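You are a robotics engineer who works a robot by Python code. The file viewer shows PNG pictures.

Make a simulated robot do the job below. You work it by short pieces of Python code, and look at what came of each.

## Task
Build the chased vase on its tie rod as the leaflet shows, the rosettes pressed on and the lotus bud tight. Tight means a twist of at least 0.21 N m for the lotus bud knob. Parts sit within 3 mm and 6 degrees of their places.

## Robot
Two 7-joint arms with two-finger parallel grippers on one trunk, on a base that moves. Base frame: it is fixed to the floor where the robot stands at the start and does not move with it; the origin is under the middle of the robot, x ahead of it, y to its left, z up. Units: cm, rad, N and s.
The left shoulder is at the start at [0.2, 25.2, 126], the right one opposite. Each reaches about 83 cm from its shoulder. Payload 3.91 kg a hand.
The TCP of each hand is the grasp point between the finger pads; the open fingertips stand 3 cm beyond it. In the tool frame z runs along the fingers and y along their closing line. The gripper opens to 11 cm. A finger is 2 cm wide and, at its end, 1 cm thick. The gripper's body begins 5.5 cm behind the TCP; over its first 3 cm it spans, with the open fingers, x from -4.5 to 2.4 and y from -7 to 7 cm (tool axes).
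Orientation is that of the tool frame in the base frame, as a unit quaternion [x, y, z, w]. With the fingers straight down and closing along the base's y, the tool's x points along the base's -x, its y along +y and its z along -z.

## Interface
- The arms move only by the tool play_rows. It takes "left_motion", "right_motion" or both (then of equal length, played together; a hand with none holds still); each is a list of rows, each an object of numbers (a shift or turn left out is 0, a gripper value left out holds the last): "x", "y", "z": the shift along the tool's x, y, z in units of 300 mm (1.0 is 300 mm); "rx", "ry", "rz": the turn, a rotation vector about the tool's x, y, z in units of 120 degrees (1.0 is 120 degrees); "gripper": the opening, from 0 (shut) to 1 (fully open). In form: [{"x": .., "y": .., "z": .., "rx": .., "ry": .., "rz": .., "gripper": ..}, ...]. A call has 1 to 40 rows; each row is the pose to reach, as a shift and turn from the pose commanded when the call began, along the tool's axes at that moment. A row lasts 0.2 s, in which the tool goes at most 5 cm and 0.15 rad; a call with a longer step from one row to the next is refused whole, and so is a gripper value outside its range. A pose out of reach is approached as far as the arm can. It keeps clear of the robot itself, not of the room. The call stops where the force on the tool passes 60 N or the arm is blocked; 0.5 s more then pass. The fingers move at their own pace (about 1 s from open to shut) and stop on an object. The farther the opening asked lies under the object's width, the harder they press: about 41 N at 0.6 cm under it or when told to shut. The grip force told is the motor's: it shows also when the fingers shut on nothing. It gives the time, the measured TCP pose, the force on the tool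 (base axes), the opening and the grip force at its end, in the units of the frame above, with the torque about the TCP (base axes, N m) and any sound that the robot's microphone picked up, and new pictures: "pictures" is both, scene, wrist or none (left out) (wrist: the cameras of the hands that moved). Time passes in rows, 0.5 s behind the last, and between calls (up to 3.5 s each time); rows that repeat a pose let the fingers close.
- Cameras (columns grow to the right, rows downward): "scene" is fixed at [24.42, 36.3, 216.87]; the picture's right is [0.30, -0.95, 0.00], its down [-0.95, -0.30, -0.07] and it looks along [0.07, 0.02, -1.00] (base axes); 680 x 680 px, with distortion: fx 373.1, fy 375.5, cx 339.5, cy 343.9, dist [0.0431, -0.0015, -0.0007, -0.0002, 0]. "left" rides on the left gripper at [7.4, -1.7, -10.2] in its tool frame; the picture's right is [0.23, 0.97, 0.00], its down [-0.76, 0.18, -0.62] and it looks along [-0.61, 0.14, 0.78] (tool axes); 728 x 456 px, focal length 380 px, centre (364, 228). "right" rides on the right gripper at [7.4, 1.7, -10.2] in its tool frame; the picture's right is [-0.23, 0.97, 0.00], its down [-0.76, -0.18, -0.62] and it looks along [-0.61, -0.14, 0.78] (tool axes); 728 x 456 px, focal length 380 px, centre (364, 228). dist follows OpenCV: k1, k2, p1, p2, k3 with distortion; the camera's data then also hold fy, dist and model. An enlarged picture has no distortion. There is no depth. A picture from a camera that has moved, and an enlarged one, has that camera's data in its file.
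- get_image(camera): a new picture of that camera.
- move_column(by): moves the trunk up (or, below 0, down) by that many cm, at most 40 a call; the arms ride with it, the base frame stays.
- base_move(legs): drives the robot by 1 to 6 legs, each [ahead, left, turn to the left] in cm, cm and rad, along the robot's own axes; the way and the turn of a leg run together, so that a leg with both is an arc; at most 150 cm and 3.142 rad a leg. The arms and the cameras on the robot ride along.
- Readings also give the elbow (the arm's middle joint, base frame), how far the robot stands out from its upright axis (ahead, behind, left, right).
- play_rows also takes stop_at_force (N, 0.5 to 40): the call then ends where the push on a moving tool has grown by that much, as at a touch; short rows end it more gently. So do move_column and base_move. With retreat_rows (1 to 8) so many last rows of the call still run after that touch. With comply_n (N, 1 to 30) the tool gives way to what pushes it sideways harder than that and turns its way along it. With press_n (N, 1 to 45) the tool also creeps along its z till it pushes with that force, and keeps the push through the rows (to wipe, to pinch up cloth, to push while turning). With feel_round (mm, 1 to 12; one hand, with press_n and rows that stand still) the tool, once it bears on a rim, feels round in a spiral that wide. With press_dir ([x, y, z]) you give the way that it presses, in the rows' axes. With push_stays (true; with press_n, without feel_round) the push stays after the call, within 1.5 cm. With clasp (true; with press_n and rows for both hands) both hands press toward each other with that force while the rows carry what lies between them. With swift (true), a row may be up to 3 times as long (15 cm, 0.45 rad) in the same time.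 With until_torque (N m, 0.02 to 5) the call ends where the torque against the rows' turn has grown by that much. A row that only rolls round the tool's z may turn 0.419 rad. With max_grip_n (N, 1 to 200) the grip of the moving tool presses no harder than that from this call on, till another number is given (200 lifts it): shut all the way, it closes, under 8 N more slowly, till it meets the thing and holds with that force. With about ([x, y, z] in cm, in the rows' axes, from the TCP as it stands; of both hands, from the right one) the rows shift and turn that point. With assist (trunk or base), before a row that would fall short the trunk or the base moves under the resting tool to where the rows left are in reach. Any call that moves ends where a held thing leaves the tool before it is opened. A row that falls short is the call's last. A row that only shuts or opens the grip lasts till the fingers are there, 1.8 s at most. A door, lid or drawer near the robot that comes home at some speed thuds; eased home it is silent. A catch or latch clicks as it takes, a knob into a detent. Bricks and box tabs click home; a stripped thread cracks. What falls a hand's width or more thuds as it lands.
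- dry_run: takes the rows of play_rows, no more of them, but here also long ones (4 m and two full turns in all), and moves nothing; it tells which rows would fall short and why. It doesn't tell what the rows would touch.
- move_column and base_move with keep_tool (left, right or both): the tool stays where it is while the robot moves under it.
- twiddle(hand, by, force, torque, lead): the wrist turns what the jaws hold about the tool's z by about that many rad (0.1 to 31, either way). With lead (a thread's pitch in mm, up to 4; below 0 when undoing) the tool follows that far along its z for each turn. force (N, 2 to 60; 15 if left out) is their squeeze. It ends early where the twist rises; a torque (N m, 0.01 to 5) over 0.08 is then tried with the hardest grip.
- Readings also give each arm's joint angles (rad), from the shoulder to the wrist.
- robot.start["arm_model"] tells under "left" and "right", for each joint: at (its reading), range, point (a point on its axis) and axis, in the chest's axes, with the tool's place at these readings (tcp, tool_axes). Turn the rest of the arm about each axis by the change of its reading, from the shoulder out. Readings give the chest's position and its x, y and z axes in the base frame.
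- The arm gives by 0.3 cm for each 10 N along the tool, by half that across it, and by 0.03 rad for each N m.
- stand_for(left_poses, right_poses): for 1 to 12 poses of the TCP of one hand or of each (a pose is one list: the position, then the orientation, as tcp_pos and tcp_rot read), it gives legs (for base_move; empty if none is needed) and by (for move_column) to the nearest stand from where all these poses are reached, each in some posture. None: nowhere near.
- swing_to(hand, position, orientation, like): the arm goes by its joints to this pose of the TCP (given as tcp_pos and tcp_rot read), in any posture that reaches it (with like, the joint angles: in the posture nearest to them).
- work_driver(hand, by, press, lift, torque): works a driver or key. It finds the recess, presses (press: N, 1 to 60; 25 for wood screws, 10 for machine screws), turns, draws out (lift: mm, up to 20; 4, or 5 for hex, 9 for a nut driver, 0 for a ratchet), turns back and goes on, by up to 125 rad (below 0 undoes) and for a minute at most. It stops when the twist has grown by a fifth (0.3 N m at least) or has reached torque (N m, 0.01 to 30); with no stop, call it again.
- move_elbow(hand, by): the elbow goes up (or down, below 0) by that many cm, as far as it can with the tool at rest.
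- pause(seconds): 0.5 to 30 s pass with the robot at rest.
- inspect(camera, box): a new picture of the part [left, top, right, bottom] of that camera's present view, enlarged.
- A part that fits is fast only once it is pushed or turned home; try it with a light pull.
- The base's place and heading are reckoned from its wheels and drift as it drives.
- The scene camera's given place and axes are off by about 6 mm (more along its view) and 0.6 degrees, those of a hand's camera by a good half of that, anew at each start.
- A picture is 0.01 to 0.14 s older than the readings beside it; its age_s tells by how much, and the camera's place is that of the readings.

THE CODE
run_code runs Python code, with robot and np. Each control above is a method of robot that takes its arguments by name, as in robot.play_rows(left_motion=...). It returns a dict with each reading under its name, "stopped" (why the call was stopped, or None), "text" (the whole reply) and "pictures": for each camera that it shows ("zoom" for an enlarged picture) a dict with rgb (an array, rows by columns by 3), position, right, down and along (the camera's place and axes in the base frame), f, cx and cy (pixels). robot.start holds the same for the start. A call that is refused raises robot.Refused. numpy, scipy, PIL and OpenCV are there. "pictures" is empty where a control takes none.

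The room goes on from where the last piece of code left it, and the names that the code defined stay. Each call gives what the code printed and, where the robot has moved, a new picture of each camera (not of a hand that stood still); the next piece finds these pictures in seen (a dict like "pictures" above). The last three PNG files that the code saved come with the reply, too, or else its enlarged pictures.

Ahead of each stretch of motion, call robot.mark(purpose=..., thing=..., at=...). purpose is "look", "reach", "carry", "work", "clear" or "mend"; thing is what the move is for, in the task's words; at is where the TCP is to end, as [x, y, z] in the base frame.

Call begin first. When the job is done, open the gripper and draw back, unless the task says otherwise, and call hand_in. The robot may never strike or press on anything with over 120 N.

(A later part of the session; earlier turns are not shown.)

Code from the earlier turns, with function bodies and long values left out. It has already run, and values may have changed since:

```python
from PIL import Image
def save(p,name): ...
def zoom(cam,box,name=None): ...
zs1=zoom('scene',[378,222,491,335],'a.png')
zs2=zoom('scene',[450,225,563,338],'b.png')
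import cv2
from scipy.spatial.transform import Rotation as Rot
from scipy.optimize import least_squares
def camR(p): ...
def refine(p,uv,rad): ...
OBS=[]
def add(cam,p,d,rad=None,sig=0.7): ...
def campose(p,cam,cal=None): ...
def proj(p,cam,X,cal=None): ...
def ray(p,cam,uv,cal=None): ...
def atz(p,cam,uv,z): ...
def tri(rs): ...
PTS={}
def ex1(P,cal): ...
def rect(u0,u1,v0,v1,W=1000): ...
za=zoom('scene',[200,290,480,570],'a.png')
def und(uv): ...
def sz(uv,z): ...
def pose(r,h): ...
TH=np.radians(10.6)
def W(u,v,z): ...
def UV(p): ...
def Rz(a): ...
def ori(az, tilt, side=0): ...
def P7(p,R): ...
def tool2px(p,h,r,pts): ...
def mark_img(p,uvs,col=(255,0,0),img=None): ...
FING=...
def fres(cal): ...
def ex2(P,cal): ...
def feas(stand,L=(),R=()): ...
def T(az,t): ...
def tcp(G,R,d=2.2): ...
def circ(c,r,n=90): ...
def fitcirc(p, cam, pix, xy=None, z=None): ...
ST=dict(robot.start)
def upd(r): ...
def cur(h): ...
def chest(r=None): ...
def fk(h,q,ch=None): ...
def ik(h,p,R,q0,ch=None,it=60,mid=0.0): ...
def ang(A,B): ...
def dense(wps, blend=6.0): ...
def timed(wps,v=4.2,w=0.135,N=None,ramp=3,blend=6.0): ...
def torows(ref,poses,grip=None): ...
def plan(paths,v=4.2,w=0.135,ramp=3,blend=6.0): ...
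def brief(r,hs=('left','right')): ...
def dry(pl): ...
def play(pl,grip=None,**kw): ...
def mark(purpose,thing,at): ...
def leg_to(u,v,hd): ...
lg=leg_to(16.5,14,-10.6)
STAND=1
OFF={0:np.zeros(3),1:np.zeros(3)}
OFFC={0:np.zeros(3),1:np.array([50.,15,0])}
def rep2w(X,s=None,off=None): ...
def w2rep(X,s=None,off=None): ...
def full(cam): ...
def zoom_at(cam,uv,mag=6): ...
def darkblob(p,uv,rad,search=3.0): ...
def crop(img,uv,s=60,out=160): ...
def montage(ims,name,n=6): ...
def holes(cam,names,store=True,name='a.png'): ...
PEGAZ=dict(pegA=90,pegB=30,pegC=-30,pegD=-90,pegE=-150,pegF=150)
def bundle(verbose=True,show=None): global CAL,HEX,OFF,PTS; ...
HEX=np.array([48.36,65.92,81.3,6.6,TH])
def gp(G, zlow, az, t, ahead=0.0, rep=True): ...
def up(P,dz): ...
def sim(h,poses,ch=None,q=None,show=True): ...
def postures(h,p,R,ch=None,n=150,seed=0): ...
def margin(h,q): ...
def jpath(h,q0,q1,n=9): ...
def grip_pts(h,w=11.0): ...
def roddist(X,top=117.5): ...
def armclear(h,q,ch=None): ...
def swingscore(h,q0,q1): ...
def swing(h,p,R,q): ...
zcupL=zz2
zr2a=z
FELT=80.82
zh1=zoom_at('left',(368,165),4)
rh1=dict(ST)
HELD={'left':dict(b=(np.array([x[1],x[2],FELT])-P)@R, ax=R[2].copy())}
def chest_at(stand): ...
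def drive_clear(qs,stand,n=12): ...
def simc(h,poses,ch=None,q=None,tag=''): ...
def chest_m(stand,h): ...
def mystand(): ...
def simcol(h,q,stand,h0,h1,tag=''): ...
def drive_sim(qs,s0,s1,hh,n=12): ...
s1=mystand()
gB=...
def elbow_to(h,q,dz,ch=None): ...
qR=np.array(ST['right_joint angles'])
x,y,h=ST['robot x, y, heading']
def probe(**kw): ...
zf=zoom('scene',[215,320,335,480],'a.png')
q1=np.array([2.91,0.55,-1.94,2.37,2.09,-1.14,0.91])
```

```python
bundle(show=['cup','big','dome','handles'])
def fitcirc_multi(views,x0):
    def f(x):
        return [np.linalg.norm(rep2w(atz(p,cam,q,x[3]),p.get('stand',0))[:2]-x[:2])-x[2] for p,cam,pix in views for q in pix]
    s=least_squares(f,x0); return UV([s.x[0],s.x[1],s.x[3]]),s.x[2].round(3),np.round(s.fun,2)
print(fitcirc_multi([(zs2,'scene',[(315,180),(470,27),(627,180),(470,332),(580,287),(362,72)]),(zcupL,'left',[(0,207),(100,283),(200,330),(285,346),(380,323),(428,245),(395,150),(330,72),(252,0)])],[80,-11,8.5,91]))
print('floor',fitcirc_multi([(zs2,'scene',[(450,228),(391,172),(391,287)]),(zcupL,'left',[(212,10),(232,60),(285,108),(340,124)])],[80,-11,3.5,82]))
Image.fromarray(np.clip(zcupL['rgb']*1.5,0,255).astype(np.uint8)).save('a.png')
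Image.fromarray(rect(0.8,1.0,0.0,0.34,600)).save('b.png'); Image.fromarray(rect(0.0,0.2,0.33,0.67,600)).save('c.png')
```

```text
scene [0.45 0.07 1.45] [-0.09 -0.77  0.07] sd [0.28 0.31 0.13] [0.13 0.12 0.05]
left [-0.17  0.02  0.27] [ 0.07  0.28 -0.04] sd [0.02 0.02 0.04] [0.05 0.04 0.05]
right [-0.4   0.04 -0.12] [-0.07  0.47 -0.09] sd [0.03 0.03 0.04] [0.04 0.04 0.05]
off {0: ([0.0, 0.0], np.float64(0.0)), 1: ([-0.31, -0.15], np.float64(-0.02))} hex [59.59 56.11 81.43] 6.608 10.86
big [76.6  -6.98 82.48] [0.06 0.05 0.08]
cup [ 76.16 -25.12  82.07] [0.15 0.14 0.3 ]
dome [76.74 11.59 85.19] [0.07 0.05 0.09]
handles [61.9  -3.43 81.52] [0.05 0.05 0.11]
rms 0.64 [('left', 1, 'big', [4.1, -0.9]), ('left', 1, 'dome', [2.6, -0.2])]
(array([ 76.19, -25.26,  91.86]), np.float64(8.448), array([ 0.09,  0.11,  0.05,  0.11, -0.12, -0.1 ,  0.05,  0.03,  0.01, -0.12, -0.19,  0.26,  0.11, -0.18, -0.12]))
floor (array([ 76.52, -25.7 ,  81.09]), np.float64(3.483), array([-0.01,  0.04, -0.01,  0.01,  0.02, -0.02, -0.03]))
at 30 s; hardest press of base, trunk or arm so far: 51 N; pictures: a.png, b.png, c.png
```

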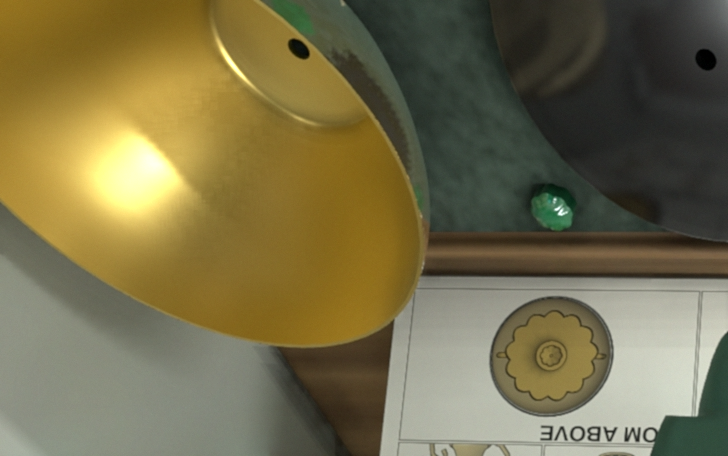

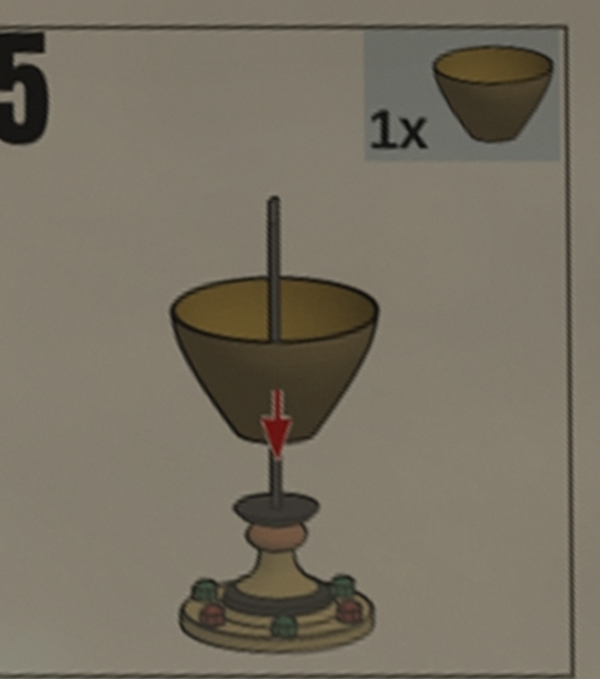

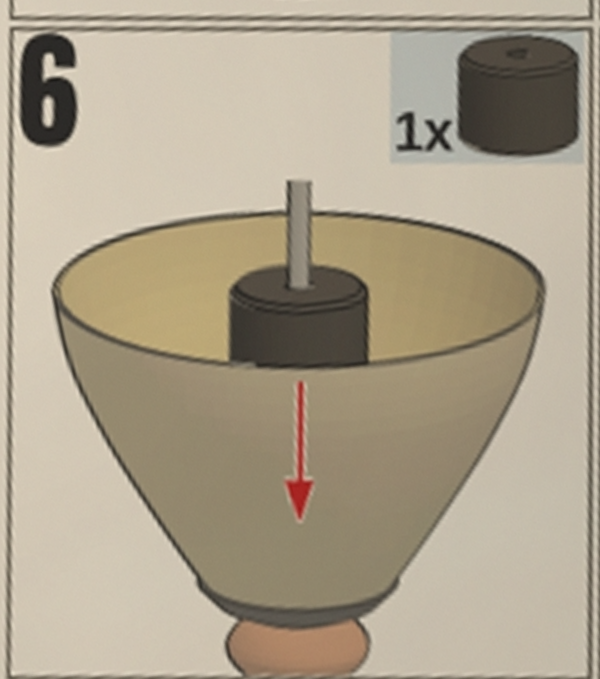

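```python
CUP=W(76.25,-25.35,0); CUPR=8.40; CUPH=91.75-FELT
def cup_pose(c,zb,phi,depth=3.2,s=13,t=0,rep=True):
    # pinch at rim azimuth phi (table frame); cup's bottom at zb; camera on the phi-90 side
    o=Rz(np.radians(phi)+TH)@[1,0,0]; zt=-np.cos(np.radians(s))*np.array([0,0,1.])-np.sin(np.radians(s))*o
    xt=Rz(np.radians(phi-90)+TH)@[1,0,0]; R=np.array([xt,np.cross(zt,xt),zt]).T
    rim=np.array([c[0],c[1],zb+CUPH])+o*CUPR; Rt=R@Rot.from_euler('y',t,degrees=True).as_matrix()
    p=rim+zt*depth/2+Rt[:,2]*(depth/2-3)
    return (w2rep(p),Rz(-OFF[STAND][2])@Rt) if rep else (p,Rt)
for st in[(17,34,12),(17,34,17)]:
    ch=chest_m(st,-14.5); P=fk('right',qR,ch)[:2]; q=elbow_to('right',qR,-14,ch); print(st,q,UV(fk('right',q,ch)[2][3]))
    g=lambda k,z,az,t:gp(PTS[k],z,az,t,0.7,rep=False)
    def go(nm,wps):
        global P,q
        q=simc('right',timed([P]+wps),ch,q,'  '+nm); P=wps[-1]
    C1=cup_pose(CUP,FELT,140,rep=False); go('cup',[up(C1,8),C1]); C2=cup_pose(W(77,33,0),80,215,rep=False); go('aside',[up(C1,9),up(C2,9),C2])
    for k,az,pk,paz in[('green2',-5,None,0),('green1',-10,'pegC',145),('green3',-90,'pegE',30),('red3',0,'pegD',90),('red1',0,'pegF',-15)]:
        G=g(k,81,az,22); go(k,[up(P,10),up(G,10),G])
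        H=g(pk,81,paz,22) if pk else gp(W(50,68,0),80.2,20,22,rep=False)
        go(str(pk),[up(G,10)]+([(W(46,48,95),T(20,22))] if pk in('pegF',None) else [])+[up(H,7),H])
    for k,az in[('bdome',-10),('foot',-35),('ball',-40)]:
        G=gp(PTS[k],81,az,45,rep=False); go(k,[up(P,8),up(G,8),G]); H=gp(HEX,119,45,45,rep=False); go('top',[up(G,12),(H[0]+W(-4,-12,0),H[1]),H]); go('down',[up(H,-35)]); go('out',[(P[0]+W(-6,-8,5),P[1])])
```

```text
(17, 34, 12) [ 2.77  0.51 -1.88  2.41 -1.37  1.24  1.81] [ 56.02   2.44 129.  ]
  cup right err 0.01 clear 19.6 end 46.6 margin 0.02 q [ 2.81  1.7  -2.22  1.71 -1.83  1.52 -0.63] elbow [ 36.13 -21.75 107.84] min v -21.7
  aside right err 0.01 clear 20.7 end 20.7 margin 0.07 q [ 2.47  0.68 -2.09  1.99 -1.58  1.06 -0.7 ] elbow [ 58.86  -2.29 119.49] min v -21.7
  green2 right err 0.01 clear 20.7 end 46.6 margin 0.13 q [ 2.78  1.91 -2.33  1.91 -1.96  1.2   0.41] elbow [ 30.59 -21.67 103.08] min v -21.9
  None right err 8.14 clear 2.9 end 3.9 margin 0.0 q [ 1.93 -0.4  -1.78  1.32 -2.01  1.46  1.75] elbow [ 54.65  32.3  105.47] min v -21.9
  green1 right err 8.85 clear 1.1 end 46.6 margin 0.0 q [ 1.81  1.34 -1.49  1.33 -1.75  1.02  0.44] elbow [ 46.11 -17.98 107.87] min v -19.0
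  pegC right err 0.01 clear 2.7 end 2.7 margin 0.44 q [ 1.87  0.04 -1.51  1.14 -1.42  1.41 -1.26] elbow [ 61.07  19.39 103.64] min v -18.8
  green3 right err 35.21 clear 2.7 end 44.6 margin 0.0 q [ 2.96  1.29 -2.57  2.12 -1.76  1.8  -3.  ] elbow [ 44.72 -18.1  117.2 ] min v -18.3
  pegE right err 35.06 clear 5.1 end 6.5 margin 0.0 q [ 2.96 -0.39 -2.53  2.08 -2.86  0.14 -3.  ] elbow [ 47.3   29.18 132.08] min v -18.0
  red3 right err 40.64 clear 4.4 end 33.0 margin 0.0 q [ 1.91  0.33 -2.57  2.51 -2.3   2.01 -3.  ] elbow [ 61.84   8.47 102.49] min v 8.5
  pegD right err 38.67 clear 3.1 end 6.0 margin 0.0 q [ 2.97 -0.4  -2.43  2.04 -2.86  0.07 -3.  ] elbow [ 46.68  29.68 132.15] min v 8.6
  red1 right err 47.88 clear -0.4 end 15.1 margin 0.0 q [ 2.97  0.32 -2.57  2.51 -2.86  0.81 -3.  ] elbow [ 53.18   6.91 133.75] min v 3.7
  pegF right err 47.58 clear 4.4 end 4.4 margin 0.0 q [ 2.97 -0.39 -2.31  2.12 -2.04  0.46 -3.  ] elbow [ 46.63  29.42 132.42] min v 3.7
  bdome right err 36.64 clear 4.4 end 32.7 margin 0.0 q [ 2.08  0.59 -2.57  2.51 -2.4   2.01 -3.  ] elbow [ 60.92  -0.11 107.76] min v -0.1
  top right err 36.43 clear 8.8 end 8.8 margin 0.0 q [ 2.96 -0.4  -2.57  2.51 -2.84  1.56 -3.  ] elbow [ 47.09  29.47 132.01] min v 0.1
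  down right err 34.26 clear -4.5 end 3.1 margin 0.0 q [ 2.96 -0.4  -2.48  2.11 -2.84  0.55 -3.  ] elbow [ 46.89  29.62 132.04] min v 29.5
  out right err 8.43 clear 3.2 end 10.1 margin 0.0 q [ 2.96 -0.4  -2.42  2.43 -2.84  0.94 -3.  ] elbow [ 46.75  29.72 132.07] min v 29.6
  foot right err 45.65 clear 10.0 end 30.6 margin 0.0 q [ 2.96  0.78 -2.57  2.51 -1.74  1.84 -3.  ] elbow [ 51.47  -7.25 127.96] min v -7.3
  top right err 45.36 clear 8.8 end 8.8 margin 0.0 q [ 2.96 -0.4  -2.57  2.51 -2.84  1.56 -3.  ] elbow [ 47.09  29.47 132.01] min v -7.2
  down right err 34.27 clear -4.5 end 3.1 margin 0.0 q [ 2.96 -0.4  -2.48  2.11 -2.84  0.55 -3.  ] elbow [ 46.89  29.62 132.04] min v 29.5
  out right err 8.44 clear 3.2 end 10.1 margin 0.0 q [ 2.96 -0.4  -2.42  2.43 -2.84  0.94 -3.  ] elbow [ 46.75  29.72 132.07] min v 29.6
  ball right err 44.42 clear 10.1 end 33.6 margin 0.0 q [ 2.96  0.98 -2.57  2.51 -1.66  2.   -3.  ] elbow [ 49.41 -12.13 124.3 ] min v -12.1
  top right err 44.18 clear 8.8 end 8.8 margin 0.0 q [ 2.96 -0.4  -2.57  2.51 -2.84  1.56 -3.  ] elbow [ 47.09  29.47 132.01] min v -12.0
  down right err 34.27 clear -4.5 end 3.1 margin 0.0 q [ 2.96 -0.4  -2.48  2.11 -2.84  0.55 -3.  ] elbow [ 46.89  29.62 132.04] min v 29.5
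  out right err 8.44 clear 3.2 end 10.1 margin 0.0 q [ 2.96 -0.4  -2.42  2.43 -2.84  0.94 -3.  ] elbow [ 46.75  29.72 132.07] min v 29.6
(17, 34, 17) [ 2.77  0.51 -1.88  2.41 -1.37  1.24  1.81] [ 58.62   5.96 129.  ]
  cup right err 0.59 clear 17.0 end 44.5 margin 0.0 q [ 2.61  1.85 -1.97  1.75 -1.87  1.57 -0.67] elbow [ 36.16 -20.74 106.22] min v -20.7
  aside right err 0.01 clear 20.7 end 20.7 margin 0.21 q [ 2.36  0.87 -1.95  2.07 -1.67  1.2  -0.67] elbow [ 60.41  -3.7  115.99] min v -20.7
  green2 right err 0.01 clear 20.7 end 44.5 margin 0.25 q [ 2.59  2.05 -2.13  1.94 -1.95  1.2   0.37] elbow [ 30.36 -20.45 102.88] min v -20.8
  None right err 6.37 clear 4.5 end 4.8 margin 0.0 q [ 1.64 -0.4  -1.47  1.27 -2.42  1.72  1.57] elbow [52.42 34.95 98.12] min v -20.8
  green1 right err 2.73 clear 1.1 end 44.5 margin 0.0 q [ 1.58  1.49 -1.28  1.39 -1.74  1.    0.44] elbow [ 46.23 -17.84 108.5 ] min v -18.7
  pegC right err 0.01 clear 2.7 end 2.7 margin 0.46 q [ 1.78  0.17 -1.37  1.28 -1.54  1.47 -1.17] elbow [ 62.85  18.73 101.22] min v -18.6
  green3 right err 36.21 clear 2.7 end 44.1 margin 0.0 q [-0.61  2.51 -0.96  1.37 -2.47 -0.51 -2.73] elbow [ 60.37  -1.73 120.03] min v -17.5
  pegE right err 30.68 clear 12.5 end 13.4 margin 0.0 q [-0.34  2.57  0.56  2.51 -2.86  0.42 -3.  ] elbow [ 58.71   2.85 127.52] min v -3.8
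  red3 right err 30.42 clear 11.6 end 42.8 margin 0.0 q [-0.74  2.57 -0.28  2.51 -2.86  1.32 -3.  ] elbow [ 62.75   1.96 116.44] min v -0.3
  pegD right err 48.3 clear 22.1 end 26.9 margin 0.0 q [ 0.71  2.57  0.72  2.51 -2.86 -0.73 -3.  ] elbow [ 32.94  -4.69 139.39] min v -5.5
  red1 right err 47.91 clear 19.5 end 43.3 margin 0.0 q [-0.45  2.57 -0.17  1.55 -2.86 -0.19 -3.  ] elbow [ 60.23   1.46 123.79] min v -5.4
  pegF right err 31.21 clear 10.7 end 11.9 margin 0.0 q [-0.9   2.57  0.97  2.51 -2.67  1.09 -3.  ] elbow [ 64.04   5.25 113.48] min v -2.0
  bdome right err 31.21 clear 10.7 end 43.2 margin 0.0 q [-0.63  2.57 -0.53  2.32 -2.86  1.03 -3.  ] elbow [ 61.74   1.05 119.37] min v 1.0
  top right err 26.64 clear 20.0 end 20.0 margin 0.0 q [ 0.79  2.57  0.58  2.38 -2.86 -0.35 -3.  ] elbow [ 31.19  -5.53 138.93] min v -9.5
  down right err 32.57 clear 12.6 end 12.9 margin 0.0 q [ 0.18  2.57  0.49  2.5  -2.86  0.06 -3.  ] elbow [ 47.8   -0.64 136.75] min v -5.4
  out right err 32.15 clear 11.6 end 13.9 margin 0.0 q [ 0.36  2.57  0.57  2.5  -2.86 -0.12 -3.  ] elbow [ 43.06  -1.91 138.57] min v -1.9
  foot right err 28.53 clear 14.2 end 43.9 margin 0.0 q [-0.47  2.55 -0.72  2.   -2.86  0.69 -3.  ] elbow [ 59.67  -0.52 123.25] min v -5.0
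  top right err 25.73 clear 19.7 end 19.7 margin 0.0 q [ 0.78  2.57  0.59  2.38 -2.86 -0.34 -3.  ] elbow [ 31.44  -5.43 138.99] min v -9.5
  down right err 32.48 clear 12.4 end 12.7 margin 0.0 q [ 0.17  2.57  0.5   2.5  -2.86  0.08 -3.  ] elbow [ 48.1   -0.52 136.61] min v -5.5
  out right err 32.06 clear 11.5 end 13.8 margin 0.0 q [ 0.35  2.57  0.57  2.5  -2.86 -0.12 -3.  ] elbow [ 43.08  -1.9  138.56] min v -1.9
  ball right err 28.54 clear 14.2 end 44.5 margin 0.0 q [-0.43  2.44 -0.79  2.16 -2.86  0.87 -3.  ] elbow [ 58.12  -3.82 122.89] min v -5.2
  top right err 29.79 clear 19.4 end 19.4 margin 0.0 q [ 0.77  2.57  0.6   2.38 -2.86 -0.33 -3.  ] elbow [ 31.71  -5.32 139.05] min v -10.1
  down right err 32.49 clear 12.1 end 12.7 margin 0.0 q [ 0.17  2.57  0.5   2.5  -2.86  0.08 -3.  ] elbow [ 48.07  -0.54 136.63] min v -5.4
  out right err 32.07 clear 11.5 end 13.8 margin 0.0 q [ 0.36  2.57  0.57  2.5  -2.86 -0.12 -3.  ] elbow [ 43.07  -1.91 138.56] min v -1.9
at 30 s; hardest press of base, trunk or arm so far: 51 N; pictures: none, as the robot has not moved
```

```python
Pb=(W(50,18,103),T(130,-5)); pl=plan({'left':[Pb]}); mark('carry','red rosette',Pb[0]); r=play(pl)
st2=(17,34,14); dc=drive_sim({'left':np.array(ST['left_joint angles']),'right':np.array(ST['right_joint angles'])},mystand(),st2,-14.5); print(dc)
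assert not r['stopped'] and dc['left']>5
lg=leg_to(*st2); print(lg)
mark('carry','red rosette',fk('left',ST['left_joint angles'],chest_m(st2,-14.5))[0])
r=upd(robot.base_move(legs=[lg])); brief(r); print(mystand())
STAND=2; OFF[2]=OFF[1].copy(); OFFC[2]=W(58,25,0)
```

```text
t 31.7 stopped: None
  left uvz [ 50.23  18.08 102.91] F [0.6, 0.0, -0.8] M [-0.01, -0.03, -0.02] w 1.95 g 41.0 elbow [ 55.84  49.46 125.58] q [2.649, 0.609, -1.677, 2.365, 1.977, -1.361, 1.018]
  > left joints allow a turn about the tool's z of: [4.189, -2.094]
  > hardest press of base, trunk or arm so far: 51 N
  > stops so far: 1
{'left': 2.7, 'right': 18.0}
Traceback (most recent call last):
  File "code39", line 4, in <module>
    assert not r['stopped'] and dc['left']>5
           ^^^^^^^^^^^^^^^^^^^^^^^^^^^^^^^^^
AssertionError
at 32 s; hardest press of base, trunk or arm so far: 51 N; pictures: scene, left
```

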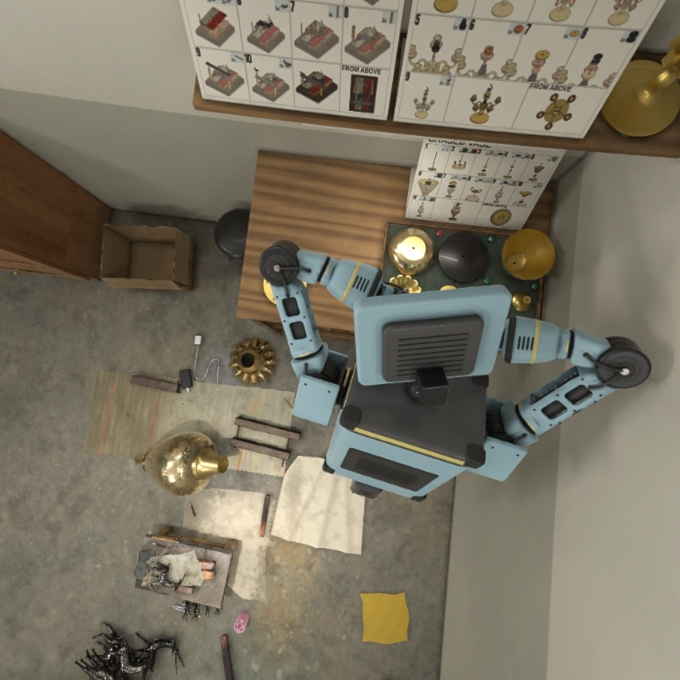

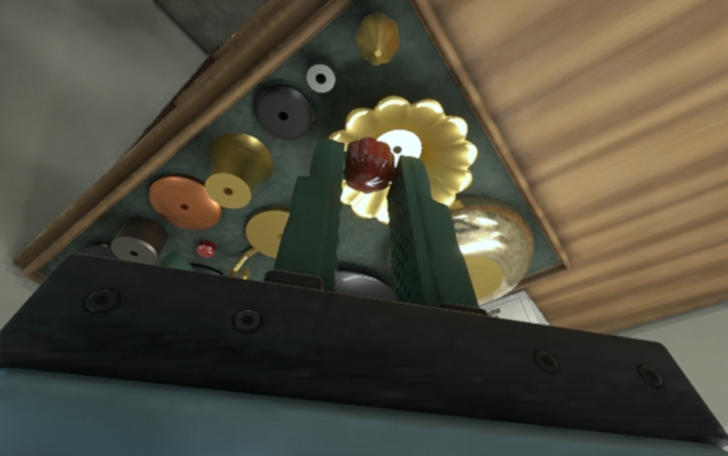

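```python
holes('left',['spacer','small','neck','copper','lip'],name='a.png')
qs={h:np.array(ST[h+'_joint angles']) for h in('left','right')}
def legs_sim(stands,qs,hh=-14.5,n=10):
    s=np.array(mystand()); legs=[]; out=[]
    for t in stands:
        h0=TH+np.radians(s[2]); d=Rz(h0).T@(W(t[0],t[1],0)-W(s[0],s[1],0)); dh=np.radians(t[2]-s[2])
        if abs(dh)>1e-4: d=np.linalg.solve(np.array([[np.sin(dh),-(1-np.cos(dh))],[1-np.cos(dh),np.sin(dh)]])/dh,d[:2])
        lg=[float(d[0]),float(d[1]),float(dh)]; legs.append(lg); p=W(s[0],s[1],0); h_=h0
        for i in range(n):
            p=p+Rz(h_+dh/n/2)@[lg[0]/n,lg[1]/n,0]; h_+=dh/n; ch=chest_m((*UV(p)[:2],np.degrees(h_-TH)),hh)
            out.append([armclear(k,q,ch) for k,q in qs.items()])
        s=np.array(t)
    return legs,np.round(np.array(out).T,1)
st2=(17,34,14)
for via in[[],[(11,19,-2)],[(10,17,0)],[(12,17,4)]]:
    print(via,*legs_sim(via+[st2],qs),sep='\n')
```

```text
[]
[[1.2313345437422303, 20.049491118656398, 0.42635099599060505]]
[[ 2.5  2.7  3.6  4.5  5.4  6.3  7.1  7.7  8.2  8.6]
 [48.  44.7 41.2 37.7 34.3 30.9 27.5 24.2 21.  18. ]]
[(11, 19, -2)]
[[-5.905547701797505, 4.316974480122589, 0.14709831567151235], [7.559597429557838, 14.337197436186147, 0.2792526803190927]]
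[[ 3.4  3.5  3.8  4.2  4.8  5.6  6.5  7.5  8.5  9.5  9.7  9.9 10.   9.9  9.9  9.8  9.6  9.4  9.   8.6]
 [50.5 49.7 48.9 48.1 47.2 46.4 45.5 44.7 44.  43.2 40.7 38.1 35.6 33.  30.5 27.9 25.4 22.9 20.5 18. ]]
[(10, 17, 0)]
[[-6.647331962917694, 2.336021426991164, 0.18200490071139894], [9.042079178841853, 16.06012227687509, 0.24434609527920614]]
[[ 3.6  3.8  4.3  4.9  5.8  6.8  7.9  9.2 10.4 11.6 11.6 11.6 11.4 11.1 10.9 10.6 10.2  9.7  9.2  8.6]
 [50.6 49.9 49.2 48.4 47.6 46.9 46.2 45.5 44.9 44.2 41.6 39.  36.3 33.7 31.  28.4 25.8 23.1 20.6 18. ]]
[(12, 17, 4)]
[[-4.567909159831153, 2.682260185025412, 0.25181807079117213], [7.607479644455249, 16.02886618580397, 0.17453292519943295]]
[[ 3.5  3.7  4.2  5.   6.   7.2  8.4  9.6 10.9 12.1 12.  11.7 11.5 11.2 10.9 10.5 10.1  9.7  9.2  8.6]
 [50.3 49.4 48.3 47.2 46.2 45.1 44.1 43.1 42.2 41.2 38.9 36.5 34.2 31.8 29.5 27.2 24.8 22.5 20.3 18. ]]
at 32 s; hardest press of base, trunk or arm so far: 51 N; pictures: a.png
```

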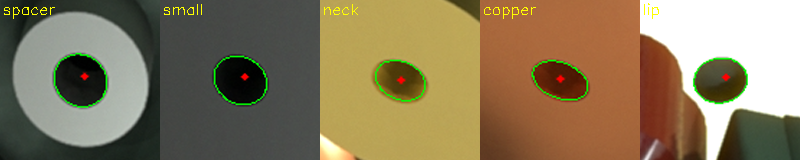

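```python
legs,cl=legs_sim([(13.5,18,2),st2],qs); print(legs,cl[0])
mark('carry','red rosette',fk('left',ST['left_joint angles'],chest_m(st2,-14.5))[0])
r=upd(robot.base_move(legs=legs)); brief(r); print(mystand())
STAND=2; OFF[2]=OFF[1].copy(); OFFC[2]=W(58,25,0)
fl=full('left'); fr=full('right'); 
Image.fromarray(np.hstack([mark_img(f,[proj(f,c,w2rep(PTS[k])) for k in PTS if (w2rep(PTS[k])-f['position'])@f['along']>3],(0,255,255)) for f,c in((fl,'left'),(fr,'right'))])).save('a.png')
```

```text
[[-3.1856236122869412, 3.710050642415195, 0.21691148575128552], [5.703125770796716, 15.385287591799845, 0.20943951023931956]] [3.4 3.4 3.6 4.1 4.8 5.7 6.8 7.6 8.6 9.6 9.7 9.7 9.7 9.8 9.7 9.5 9.4 9.2 8.9 8.6]
t 34.3 stopped: None
  left uvz [ 45.61  52.09 102.89] F [-0.7, 0.4, -1.5] M [-0.02, -0.02, 0.02] w 1.95 g 41.1 elbow [ 37.2   82.55 125.49] q [2.649, 0.609, -1.677, 2.365, 1.977, -1.36, 1.018]
  right uvz [ 52.63  33.5  100.51] F [-0.5, 0.2, 0.2] M [-0.05, -0.01, -0.01] w 11.01 g 0.1 elbow [ 57.07   3.94 128.79] q [2.77, 0.51, -1.866, 2.409, -1.363, 1.244, 1.808]
  > hardest press of base, trunk or arm so far: 51 N
  > stops so far: 1
(np.float64(16.783848930005288), np.float64(33.79936264332155), np.float64(14.610142985756223))
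at 34 s; hardest press of base, trunk or arm so far: 51 N; pictures: scene, right, left, a.png
```

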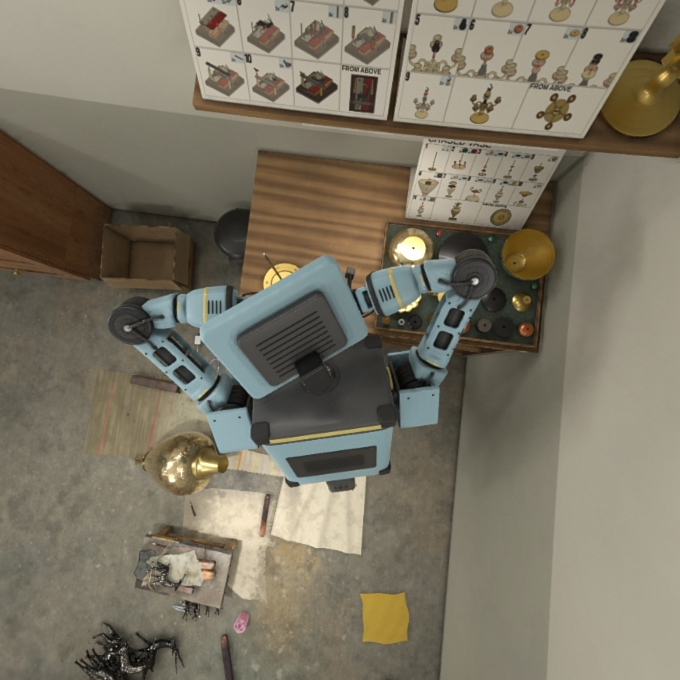

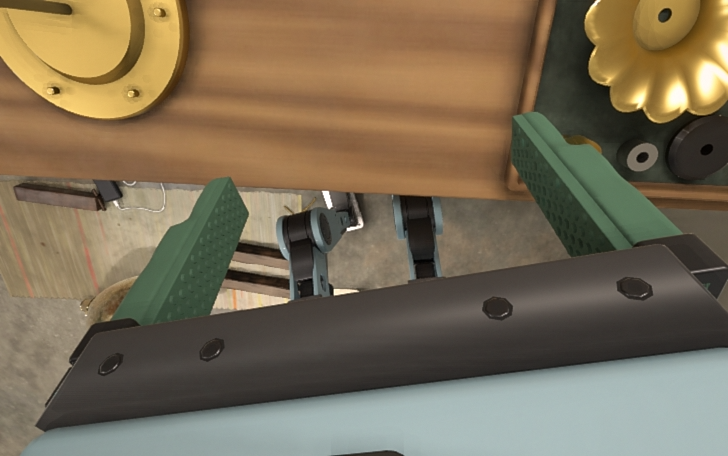

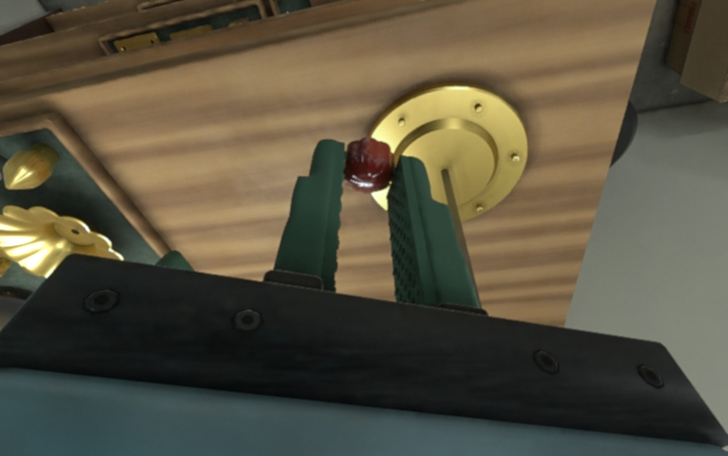

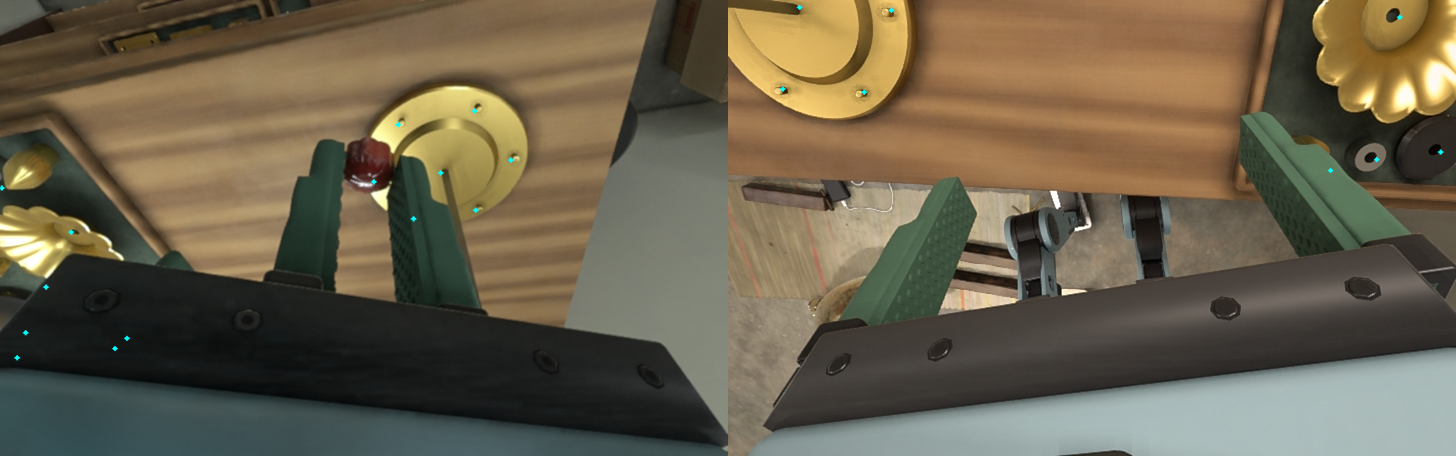

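```python
holes('right',['lip','spacer','small'],name='a.png')
bundle(verbose=False); print(OFF)
def draw(p,cam,X,img,col=(0,255,255),closed=True):
    uv=proj(p,cam,X); cv2.polylines(img,[np.round(uv*16).astype(np.int32)],closed,col,1,cv2.LINE_AA,4); return img
PEGV={}
def pegviews(lst,name='b.png',out=240):
    ims=[]
    for cam,k in lst:
        f=full(cam); X=w2rep(PTS[k]); uv=proj(f,cam,X); z=zoom_at(cam,uv,6); q=proj(z,cam,X); dist=(X-f['position'])@f['along']; s=0.9*z['f']/dist
        im=crop(z['rgb'],q,s,out); pz=dict(z); k_=out/2/s; pz['f']=z['f']*k_; pz['cx']=(z['cx']-q[0])*k_+out/2; pz['cy']=(z['cy']-q[1])*k_+out/2; pz['rgb']=im.copy()
        draw(pz,cam,circ(X,0.25),im); cv2.putText(im,cam+' '+k,(2,14),0,0.5,(0,0,255)); ims.append(im); PEGV[(cam,k)]=pz
    montage(ims,name,4)
pegviews([('right','pegD'),('right','pegE'),('right','pegF'),('right','rodbase'),('left','pegE'),('left','pegF'),('left','pegA'),('left','pegB')])
```

```text
{0: array([0., 0., 0.]), 1: array([-0.32, -0.13, -0.  ]), 2: array([-0.36, -0.68, -0.  ])}
at 34 s; hardest press of base, trunk or arm so far: 51 N; pictures: a.png, b.png
```

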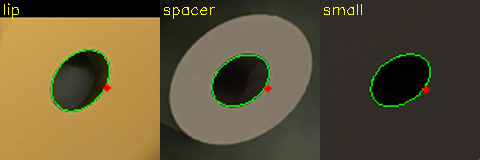

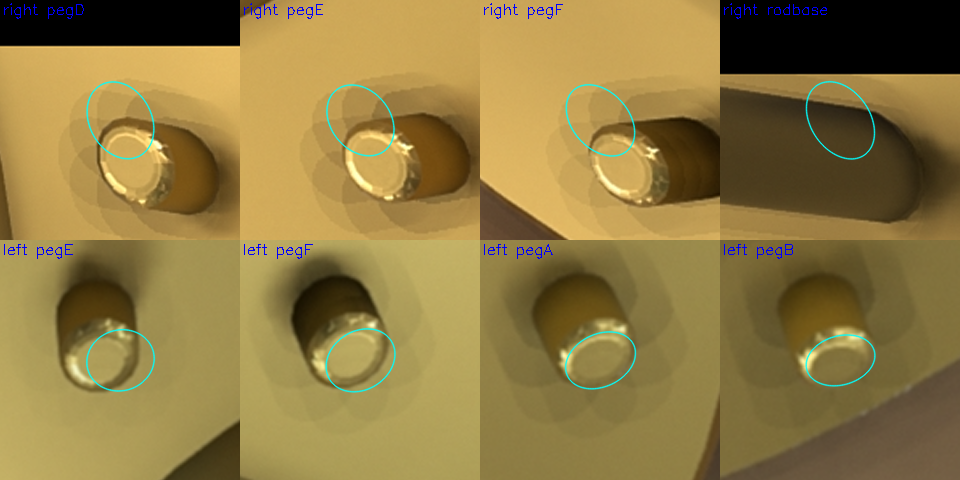

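```python
def addpegs(d,sig=2.5):
    for (cam,k),uv in d.items(): OBS.append((cam,PEGV[(cam,k)],k,np.array(uv,float),sig))
addpegs({('right','pegD'):(130,165),('right','pegE'):(138,164),('right','pegF'):(143,168),('left','pegE'):(98,124),('left','pegF'):(112,118),('left','pegA'):(118,118),('left','pegB'):(118,121)})
bundle(show=list(PEGAZ)+['rodbase'])
def place_pose(h,X,az,t):
    # pose that puts the held thing's bottom centre on X (reported frame), its axis upright
    R=Rz(-OFF[STAND][2])@T(az,t); a=R@HELD[h]['ax']; k=np.cross(a,[0,0,1.]); R=Rot.from_rotvec(k/max(np.linalg.norm(k),1e-9)*np.arcsin(min(1,np.linalg.norm(k)))).as_matrix()@R
    return np.array(X)-R@HELD[h]['b'],R
gB=place_pose('left',w2rep(PTS['pegB']),42,-14)
pl=plan({'left':[(W(47,72,98),T(100,-10)),(gB[0]+W(-1,10,9),T(55,-14)),up(gB,2.0)]}); print(len(pl['left'])); simc('left',pl['left']); d=dry(pl)
```

```text
scene [0.18 0.16 1.7 ] [-0.07 -0.62  0.01] sd [0.24 0.31 0.11] [0.13 0.1  0.05]
left [-0.18  0.01  0.27] [ 0.09  0.28 -0.07] sd [0.02 0.02 0.04] [0.05 0.04 0.04]
right [-0.4   0.03 -0.19] [-0.11  0.45 -0.07] sd [0.03 0.03 0.04] [0.04 0.04 0.05]
off {0: ([0.0, 0.0], np.float64(0.0)), 1: ([-0.31, -0.15], np.float64(0.02)), 2: ([-0.32, -0.69], np.float64(-0.2))} hex [59.42 55.94 81.69] 6.592 10.95
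pegA [59.39 62.53 81.69] [0.06 0.06 0.05]
pegB [65.11 59.27 81.69] [0.06 0.05 0.05]
pegC [65.15 52.68 81.69] [0.06 0.05 0.05]
pegD [59.46 49.35 81.69] [0.05 0.05 0.05]
pegE [53.73 52.6  81.69] [0.05 0.05 0.05]
pegF [53.69 59.2  81.69] [0.06 0.05 0.05]
rodbase [59.4  55.94 82.  ] [0.06 0.06 0.12]
rms 0.8 [('left', 1, 'lip', [-2.6, 0.0]), ('left', 1, 'pegD', [-2.2, -1.1]), ('left', 1, 'big', [4.3, -0.8]), ('left', 1, 'dome', [2.9, -0.4]), ('left', 2, 'pegE', [0.2, -2.1])]
19
 left err 0.01 clear 3.1 end 3.1 margin 0.11 q [ 2.1   0.48 -1.74  1.44  1.86 -1.45 -1.74] elbow [ 44.22  80.62 110.3 ] min v 80.6
every row is in reach
at 34 s; hardest press of base, trunk or arm so far: 51 N; pictures: scene
```

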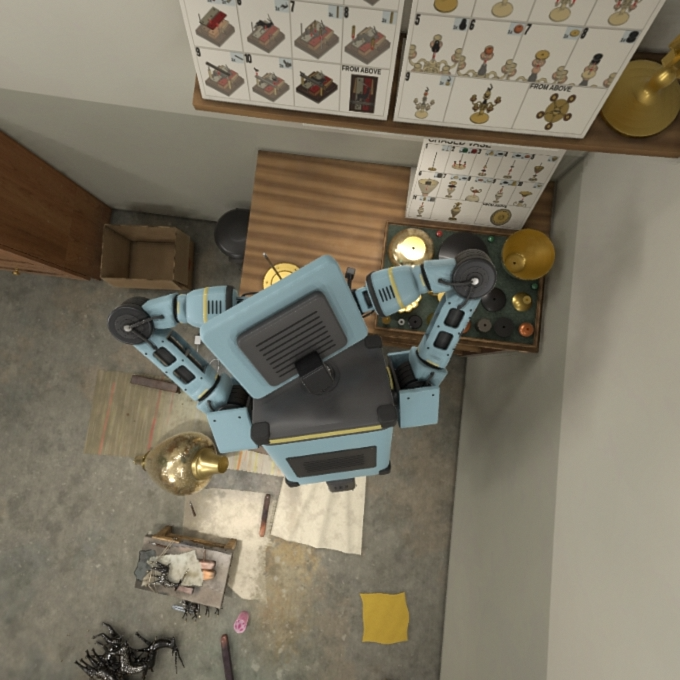

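```python
mark('carry','red rosette',gB[0]); r=play(pl)
print(armclear('left',np.array(ST['left_joint angles'])))
pegviews([('left','pegB'),('left','pegA'),('left','pegC'),('left','rodbase')])
def held_overlay(h,rings,mag=4,name='a.png',at=(366,165)):
    z=zoom_at(h,at,mag); P,R=cur(h); im=z['rgb'].copy(); a=R@HELD[h]['ax']; b=P+R@HELD[h]['b']
    e1=np.cross(a,[1,0,0]); e1/=np.linalg.norm(e1); e2=np.cross(a,e1); t=np.linspace(0,2*np.pi,90)[:,None]
    for rr,hh in rings: draw(z,h,b+a*hh+rr*(np.cos(t)*e1+np.sin(t)*e2),im)
    if name: Image.fromarray(im).save(name)
    return z,im
z,im=held_overlay('left',[(1.03,0),(1.03,0.97)],3,at=(366,140))
```

```text
t 39.2 stopped: None
  left uvz [65.74 60.14 87.3 ] F [-0.1, 1.0, -0.9] M [0.04, 0.01, 0.06] w 1.95 g 40.5 elbow [ 44.    80.43 109.94] q [2.1, 0.487, -1.731, 1.45, 1.848, -1.464, -1.726]
  > left joints allow a turn about the tool's z of: [1.222, -5.061]
  > hardest press of base, trunk or arm so far: 51 N
  > stops so far: 1
2.849360112552416
at 39 s; hardest press of base, trunk or arm so far: 51 N; pictures: scene, left, b.png, a.png
```

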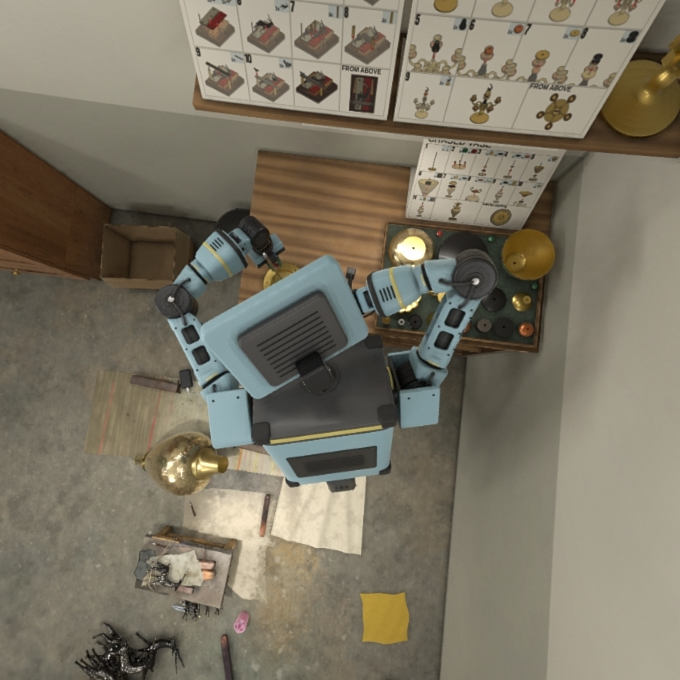

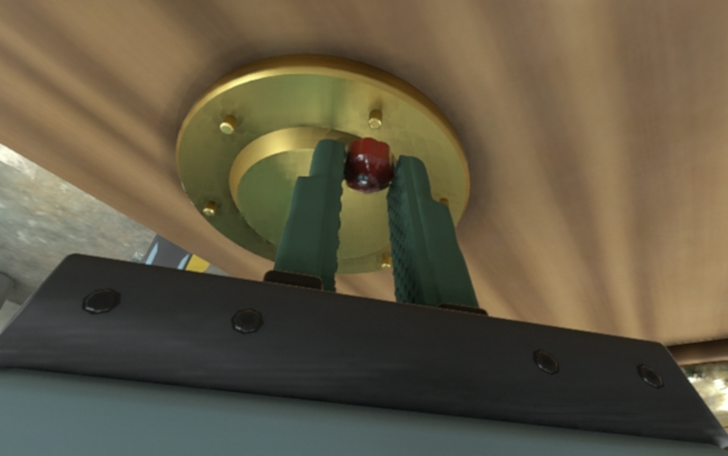

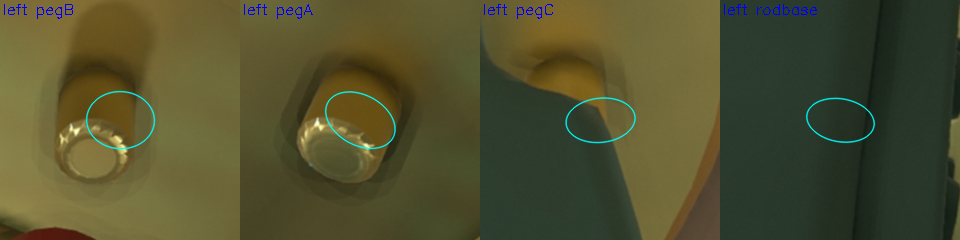

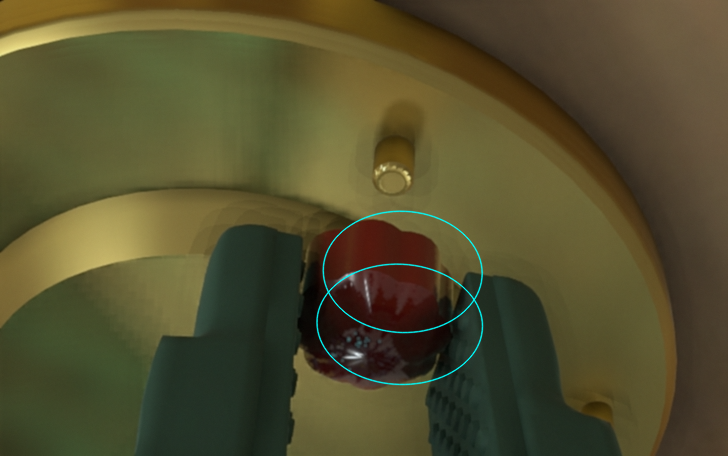

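```python
MOUNT={}
for h in('left','right'):
    P,R=pose(robot.start,h); p=robot.start['pictures'][h]; MOUNT[h]=((np.array(p['position'])-P)@R,R.T@camR(p)); print(h,MOUNT[h][0],MOUNT[h][1].T.round(4).tolist())
def toolof(p,h):
    R=camR(p)@MOUNT[h][1].T; return np.array(p['position'])-R@MOUNT[h][0],R
f=full('left'); Pt,Rt=toolof(f,'left'); print(Pt,cur('left')[0],np.degrees(ang(Rt,cur('left')[1])),up(gB,2)[0],np.degrees(ang(Rt,gB[1])))
Pt,Rt=toolof(zh1,'left'); print(Pt,pose(rh1,'left')[0],np.degrees(ang(Rt,pose(rh1,'left')[1])))
r=robot.get_image(camera='left'); print(r['text'],r.keys())
```

```text
left [  7.46  -1.75 -10.24] [[0.2259, 0.9742, -0.0009], [-0.762, 0.1761, -0.6232], [-0.607, 0.1415, 0.782]]
right [  7.33   1.78 -10.13] [[-0.2267, 0.974, -0.0001], [-0.7622, -0.1774, -0.6226], [-0.6064, -0.1411, 0.7826]]
[53.19 71.16 87.23] [53.55 71.21 87.3 ] 0.09505801475313955 [53.57 71.36 87.09] 0.5036660276398679
[67.1  15.41 84.17] [67.06 15.37 84.22] 0.2917744909741062
taken dict_keys(['stopped', 'text', 'taken', 'pictures'])
at 39 s; hardest press of base, trunk or arm so far: 51 N; pictures: none, as the robot has not moved
```

```python
for i in range(3): f=full('left'); print(f['position'],f['along'].round(4).tolist(),f['age_s'])
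print('seen',seen['left']['position'] if 'left' in seen else None, r['pictures'].keys())
print('right',toolof(full('right'),'right')[0],cur('right')[0], ST['chest position'],ST['chest axes'],ST['robot x, y, heading'],ST['trunk travel left (down, up)'])
print(fk('left',ST['left_joint angles'])[0],fk('right',ST['right_joint angles'])[0])
NOM={h:(np.array([7.4,s*1.72,-10.2]),MOUNT[h][1]) for h,s in(('left',-1),('right',1))}
for h,p in(('left',zr2a),('left',zh1)): print(toolof(p,h))
```

```text
[57.74 79.93 95.35] [-0.3623, -0.7038, -0.6111] 0.041
[57.74 79.93 95.35] [-0.3623, -0.7038, -0.6111] 0.041
[57.74 79.93 95.35] [-0.3623, -0.7038, -0.6111] 0.041
seen [57.74 79.93 95.35] dict_keys(['left'])
right [ 45.69  42.65 100.49] [ 45.76  42.49 100.42] [15.38, 38.95, 111.3] [[0.7872, 0.3701, -0.4933], [-0.4255, 0.905, 0.0], [0.4464, 0.2099, 0.8699]] [10.28, 36.31, 0.44] [-36.7, 14.7]
[53.49 71.19 87.29] [ 45.7   42.48 100.57]
(array([67.18, 15.1 , 88.53]), array([[-0.97,  0.07,  0.24],
       [ 0.07,  1.  , -0.02],
       [-0.24,  0.  , -0.97]]))
(array([67.1 , 15.41, 84.17]), array([[-0.97,  0.07,  0.24],
       [ 0.07,  1.  , -0.02],
       [-0.25, -0.01, -0.97]]))
at 39 s; hardest press of base, trunk or arm so far: 51 N; pictures: none, as the robot has not moved
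```

```python
r=upd(robot.pause(seconds=0.5)); print(r['text'])
f=full('left'); print(toolof(f,'left')[0],cur('left')[0],np.degrees(ang(toolof(f,'left')[1],cur('left')[1])))
```

```text
time: 39.7
left_tcp_pos: [53.56, 71.2, 87.29]
left_tcp_rot: [0.889, 0.441, -0.113, 0.049]
left_ft_force: [0.0, -0.3, -0.5]
left_mean force: [0.09, -0.18, -0.24]
left_moment: [0.01, 0.0, 0.01]
left_gripper_width: 1.95
left_grasp_force: 40.7
left_joint angles: [2.1, 0.485, -1.731, 1.449, 1.847, -1.468, -1.731]
left_elbow: [28.45, 87.15, 109.94]
right_tcp_pos: [45.77, 42.49, 100.41]
right_tcp_rot: [0.968, 0.216, 0.12, -0.03]
right_ft_force: [0.5, 0.1, -0.5]
right_mean force: [0.43, 0.0, 0.16]
right_moment: [0.0, 0.05, -0.02]
right_gripper_width: 11.01
right_grasp_force: 0.0
right_joint angles: [2.77, 0.511, -1.866, 2.409, -1.365, 1.244, 1.808]
right_elbow: [55.37, 14.37, 128.79]
trunk travel left (down, up): [-36.7, 14.7]
robot x, y, heading: [10.28, 36.31, 0.44]
stands out: [64.0, 30.2, 45.4, 46.0]
chest position: [15.38, 38.94, 111.3]
chest axes: [[0.7872, 0.3701, -0.4933], [-0.4255, 0.905, 0.0], [0.4464, 0.2099, 0.8699]]
hardest press of base, trunk or arm so far: 51 N
stops so far: 1
[53.34 71.27 87.19] [53.56 71.2  87.29] 0.09254534491469574
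at 40 s; hardest press of base, trunk or arm so far: 51 N; pictures: scene
```

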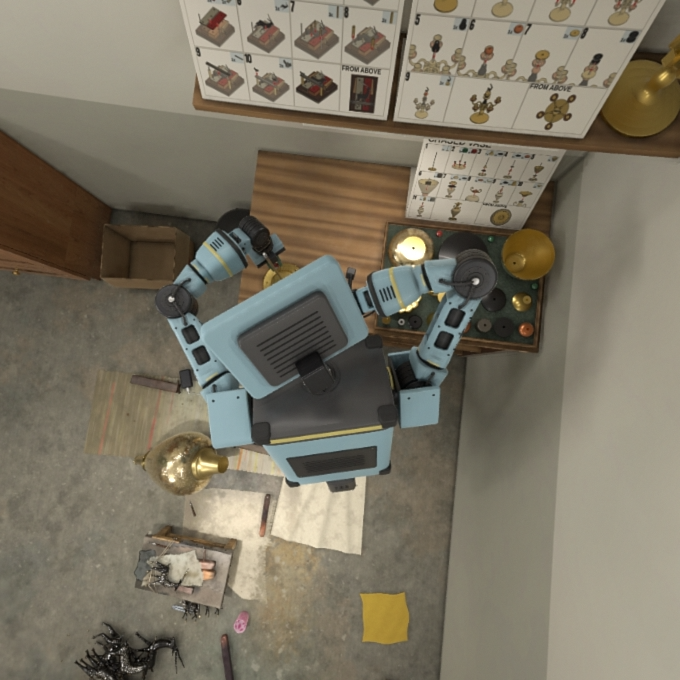

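```python
def nomR(s):
    M=np.array([[-s*0.2263,0.9741,0],[-0.762,-s*0.177,-0.623],[-0.6067,-s*0.1413,0.7823]]).T; U,S_,Vt=np.linalg.svd(M); return U@Vt
MOUNT={h:(np.array([7.4,s*1.72,-10.2]),nomR(s)) for h,s in(('left',-1),('right',1))}
def repose(p,h,PR=None):
    P,R=PR or cur(h); q=dict(p); q['own']=(np.array(p['position']),camR(p)); Rc=R@MOUNT[h][1]
    q['position']=P+R@MOUNT[h][0]; q['right'],q['down'],q['along']=Rc.T; q['tool']=(P,R); return q
_zoom=zoom
def zoom(cam,box,name=None):
    z=_zoom(cam,box,name); z['stand']=0 if cam=='scene' else STAND
    return z if cam=='scene' else repose(z,cam)
def full(cam):
    p=robot.get_image(camera=cam)['pictures'][cam]; p['stand']=0 if cam=='scene' else STAND
    return p if cam=='scene' else repose(p,cam)
FING=[(h,repose(p,h,pose(r_,h)),r_,s_,uv) for h,p,r_,s_,uv in FING]
bundle(show=[])
zh1t=repose(zh1,'left',pose(rh1,'left'))
x,e=fitcirc(zh1t,'left',[(357,184),(440,211),(472,272),(441,320),(358,343),(288,203)],z=FELT+0.97); P,R=pose(rh1,'left')
HELD['left']=dict(b=(np.array([x[1],x[2],FELT])-P)@R, ax=R[2].copy()); print(x,HELD)
z,im=held_overlay('left',[(1.04,0),(1.04,0.97)],4,at=(366,150))
pegviews([('left','pegB'),('left','pegA'),('left','pegF'),('left','pegE')])
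```

```text
scene [0.26 0.14 1.67] [-0.08 -0.65  0.01] sd [0.24 0.31 0.11] [0.13 0.1  0.05]
left [-0.19 -0.03  0.26] [ 0.06  0.3  -0.08] sd [0.02 0.02 0.03] [0.04 0.04 0.04]
right [-0.3   0.05 -0.15] [-0.06  0.36 -0.12] sd [0.03 0.03 0.04] [0.05 0.04 0.05]
off {0: ([0.0, 0.0], np.float64(0.0)), 1: ([-0.31, -0.15], np.float64(0.0)), 2: ([-0.32, -0.67], np.float64(-0.2))} hex [59.42 55.96 81.65] 6.6 10.94
rms 0.79 [('right', 0, 'spacer', [-0.3, -2.0]), ('left', 1, 'lip', [-2.3, 0.1]), ('left', 1, 'pegD', [-2.1, -1.1]), ('left', 1, 'big', [4.5, -0.7]), ('left', 1, 'dome', [3.0, -0.3]), ('left', 2, 'pegE', [-0.0, -2.2])]
[ 1.03 67.56 15.3 ] {'left': {'b': array([ 0.35, -0.01,  3.42]), 'ax': array([-0.25, -0.01, -0.97])}}
at 40 s; hardest press of base, trunk or arm so far: 51 N; pictures: a.png, b.png
```

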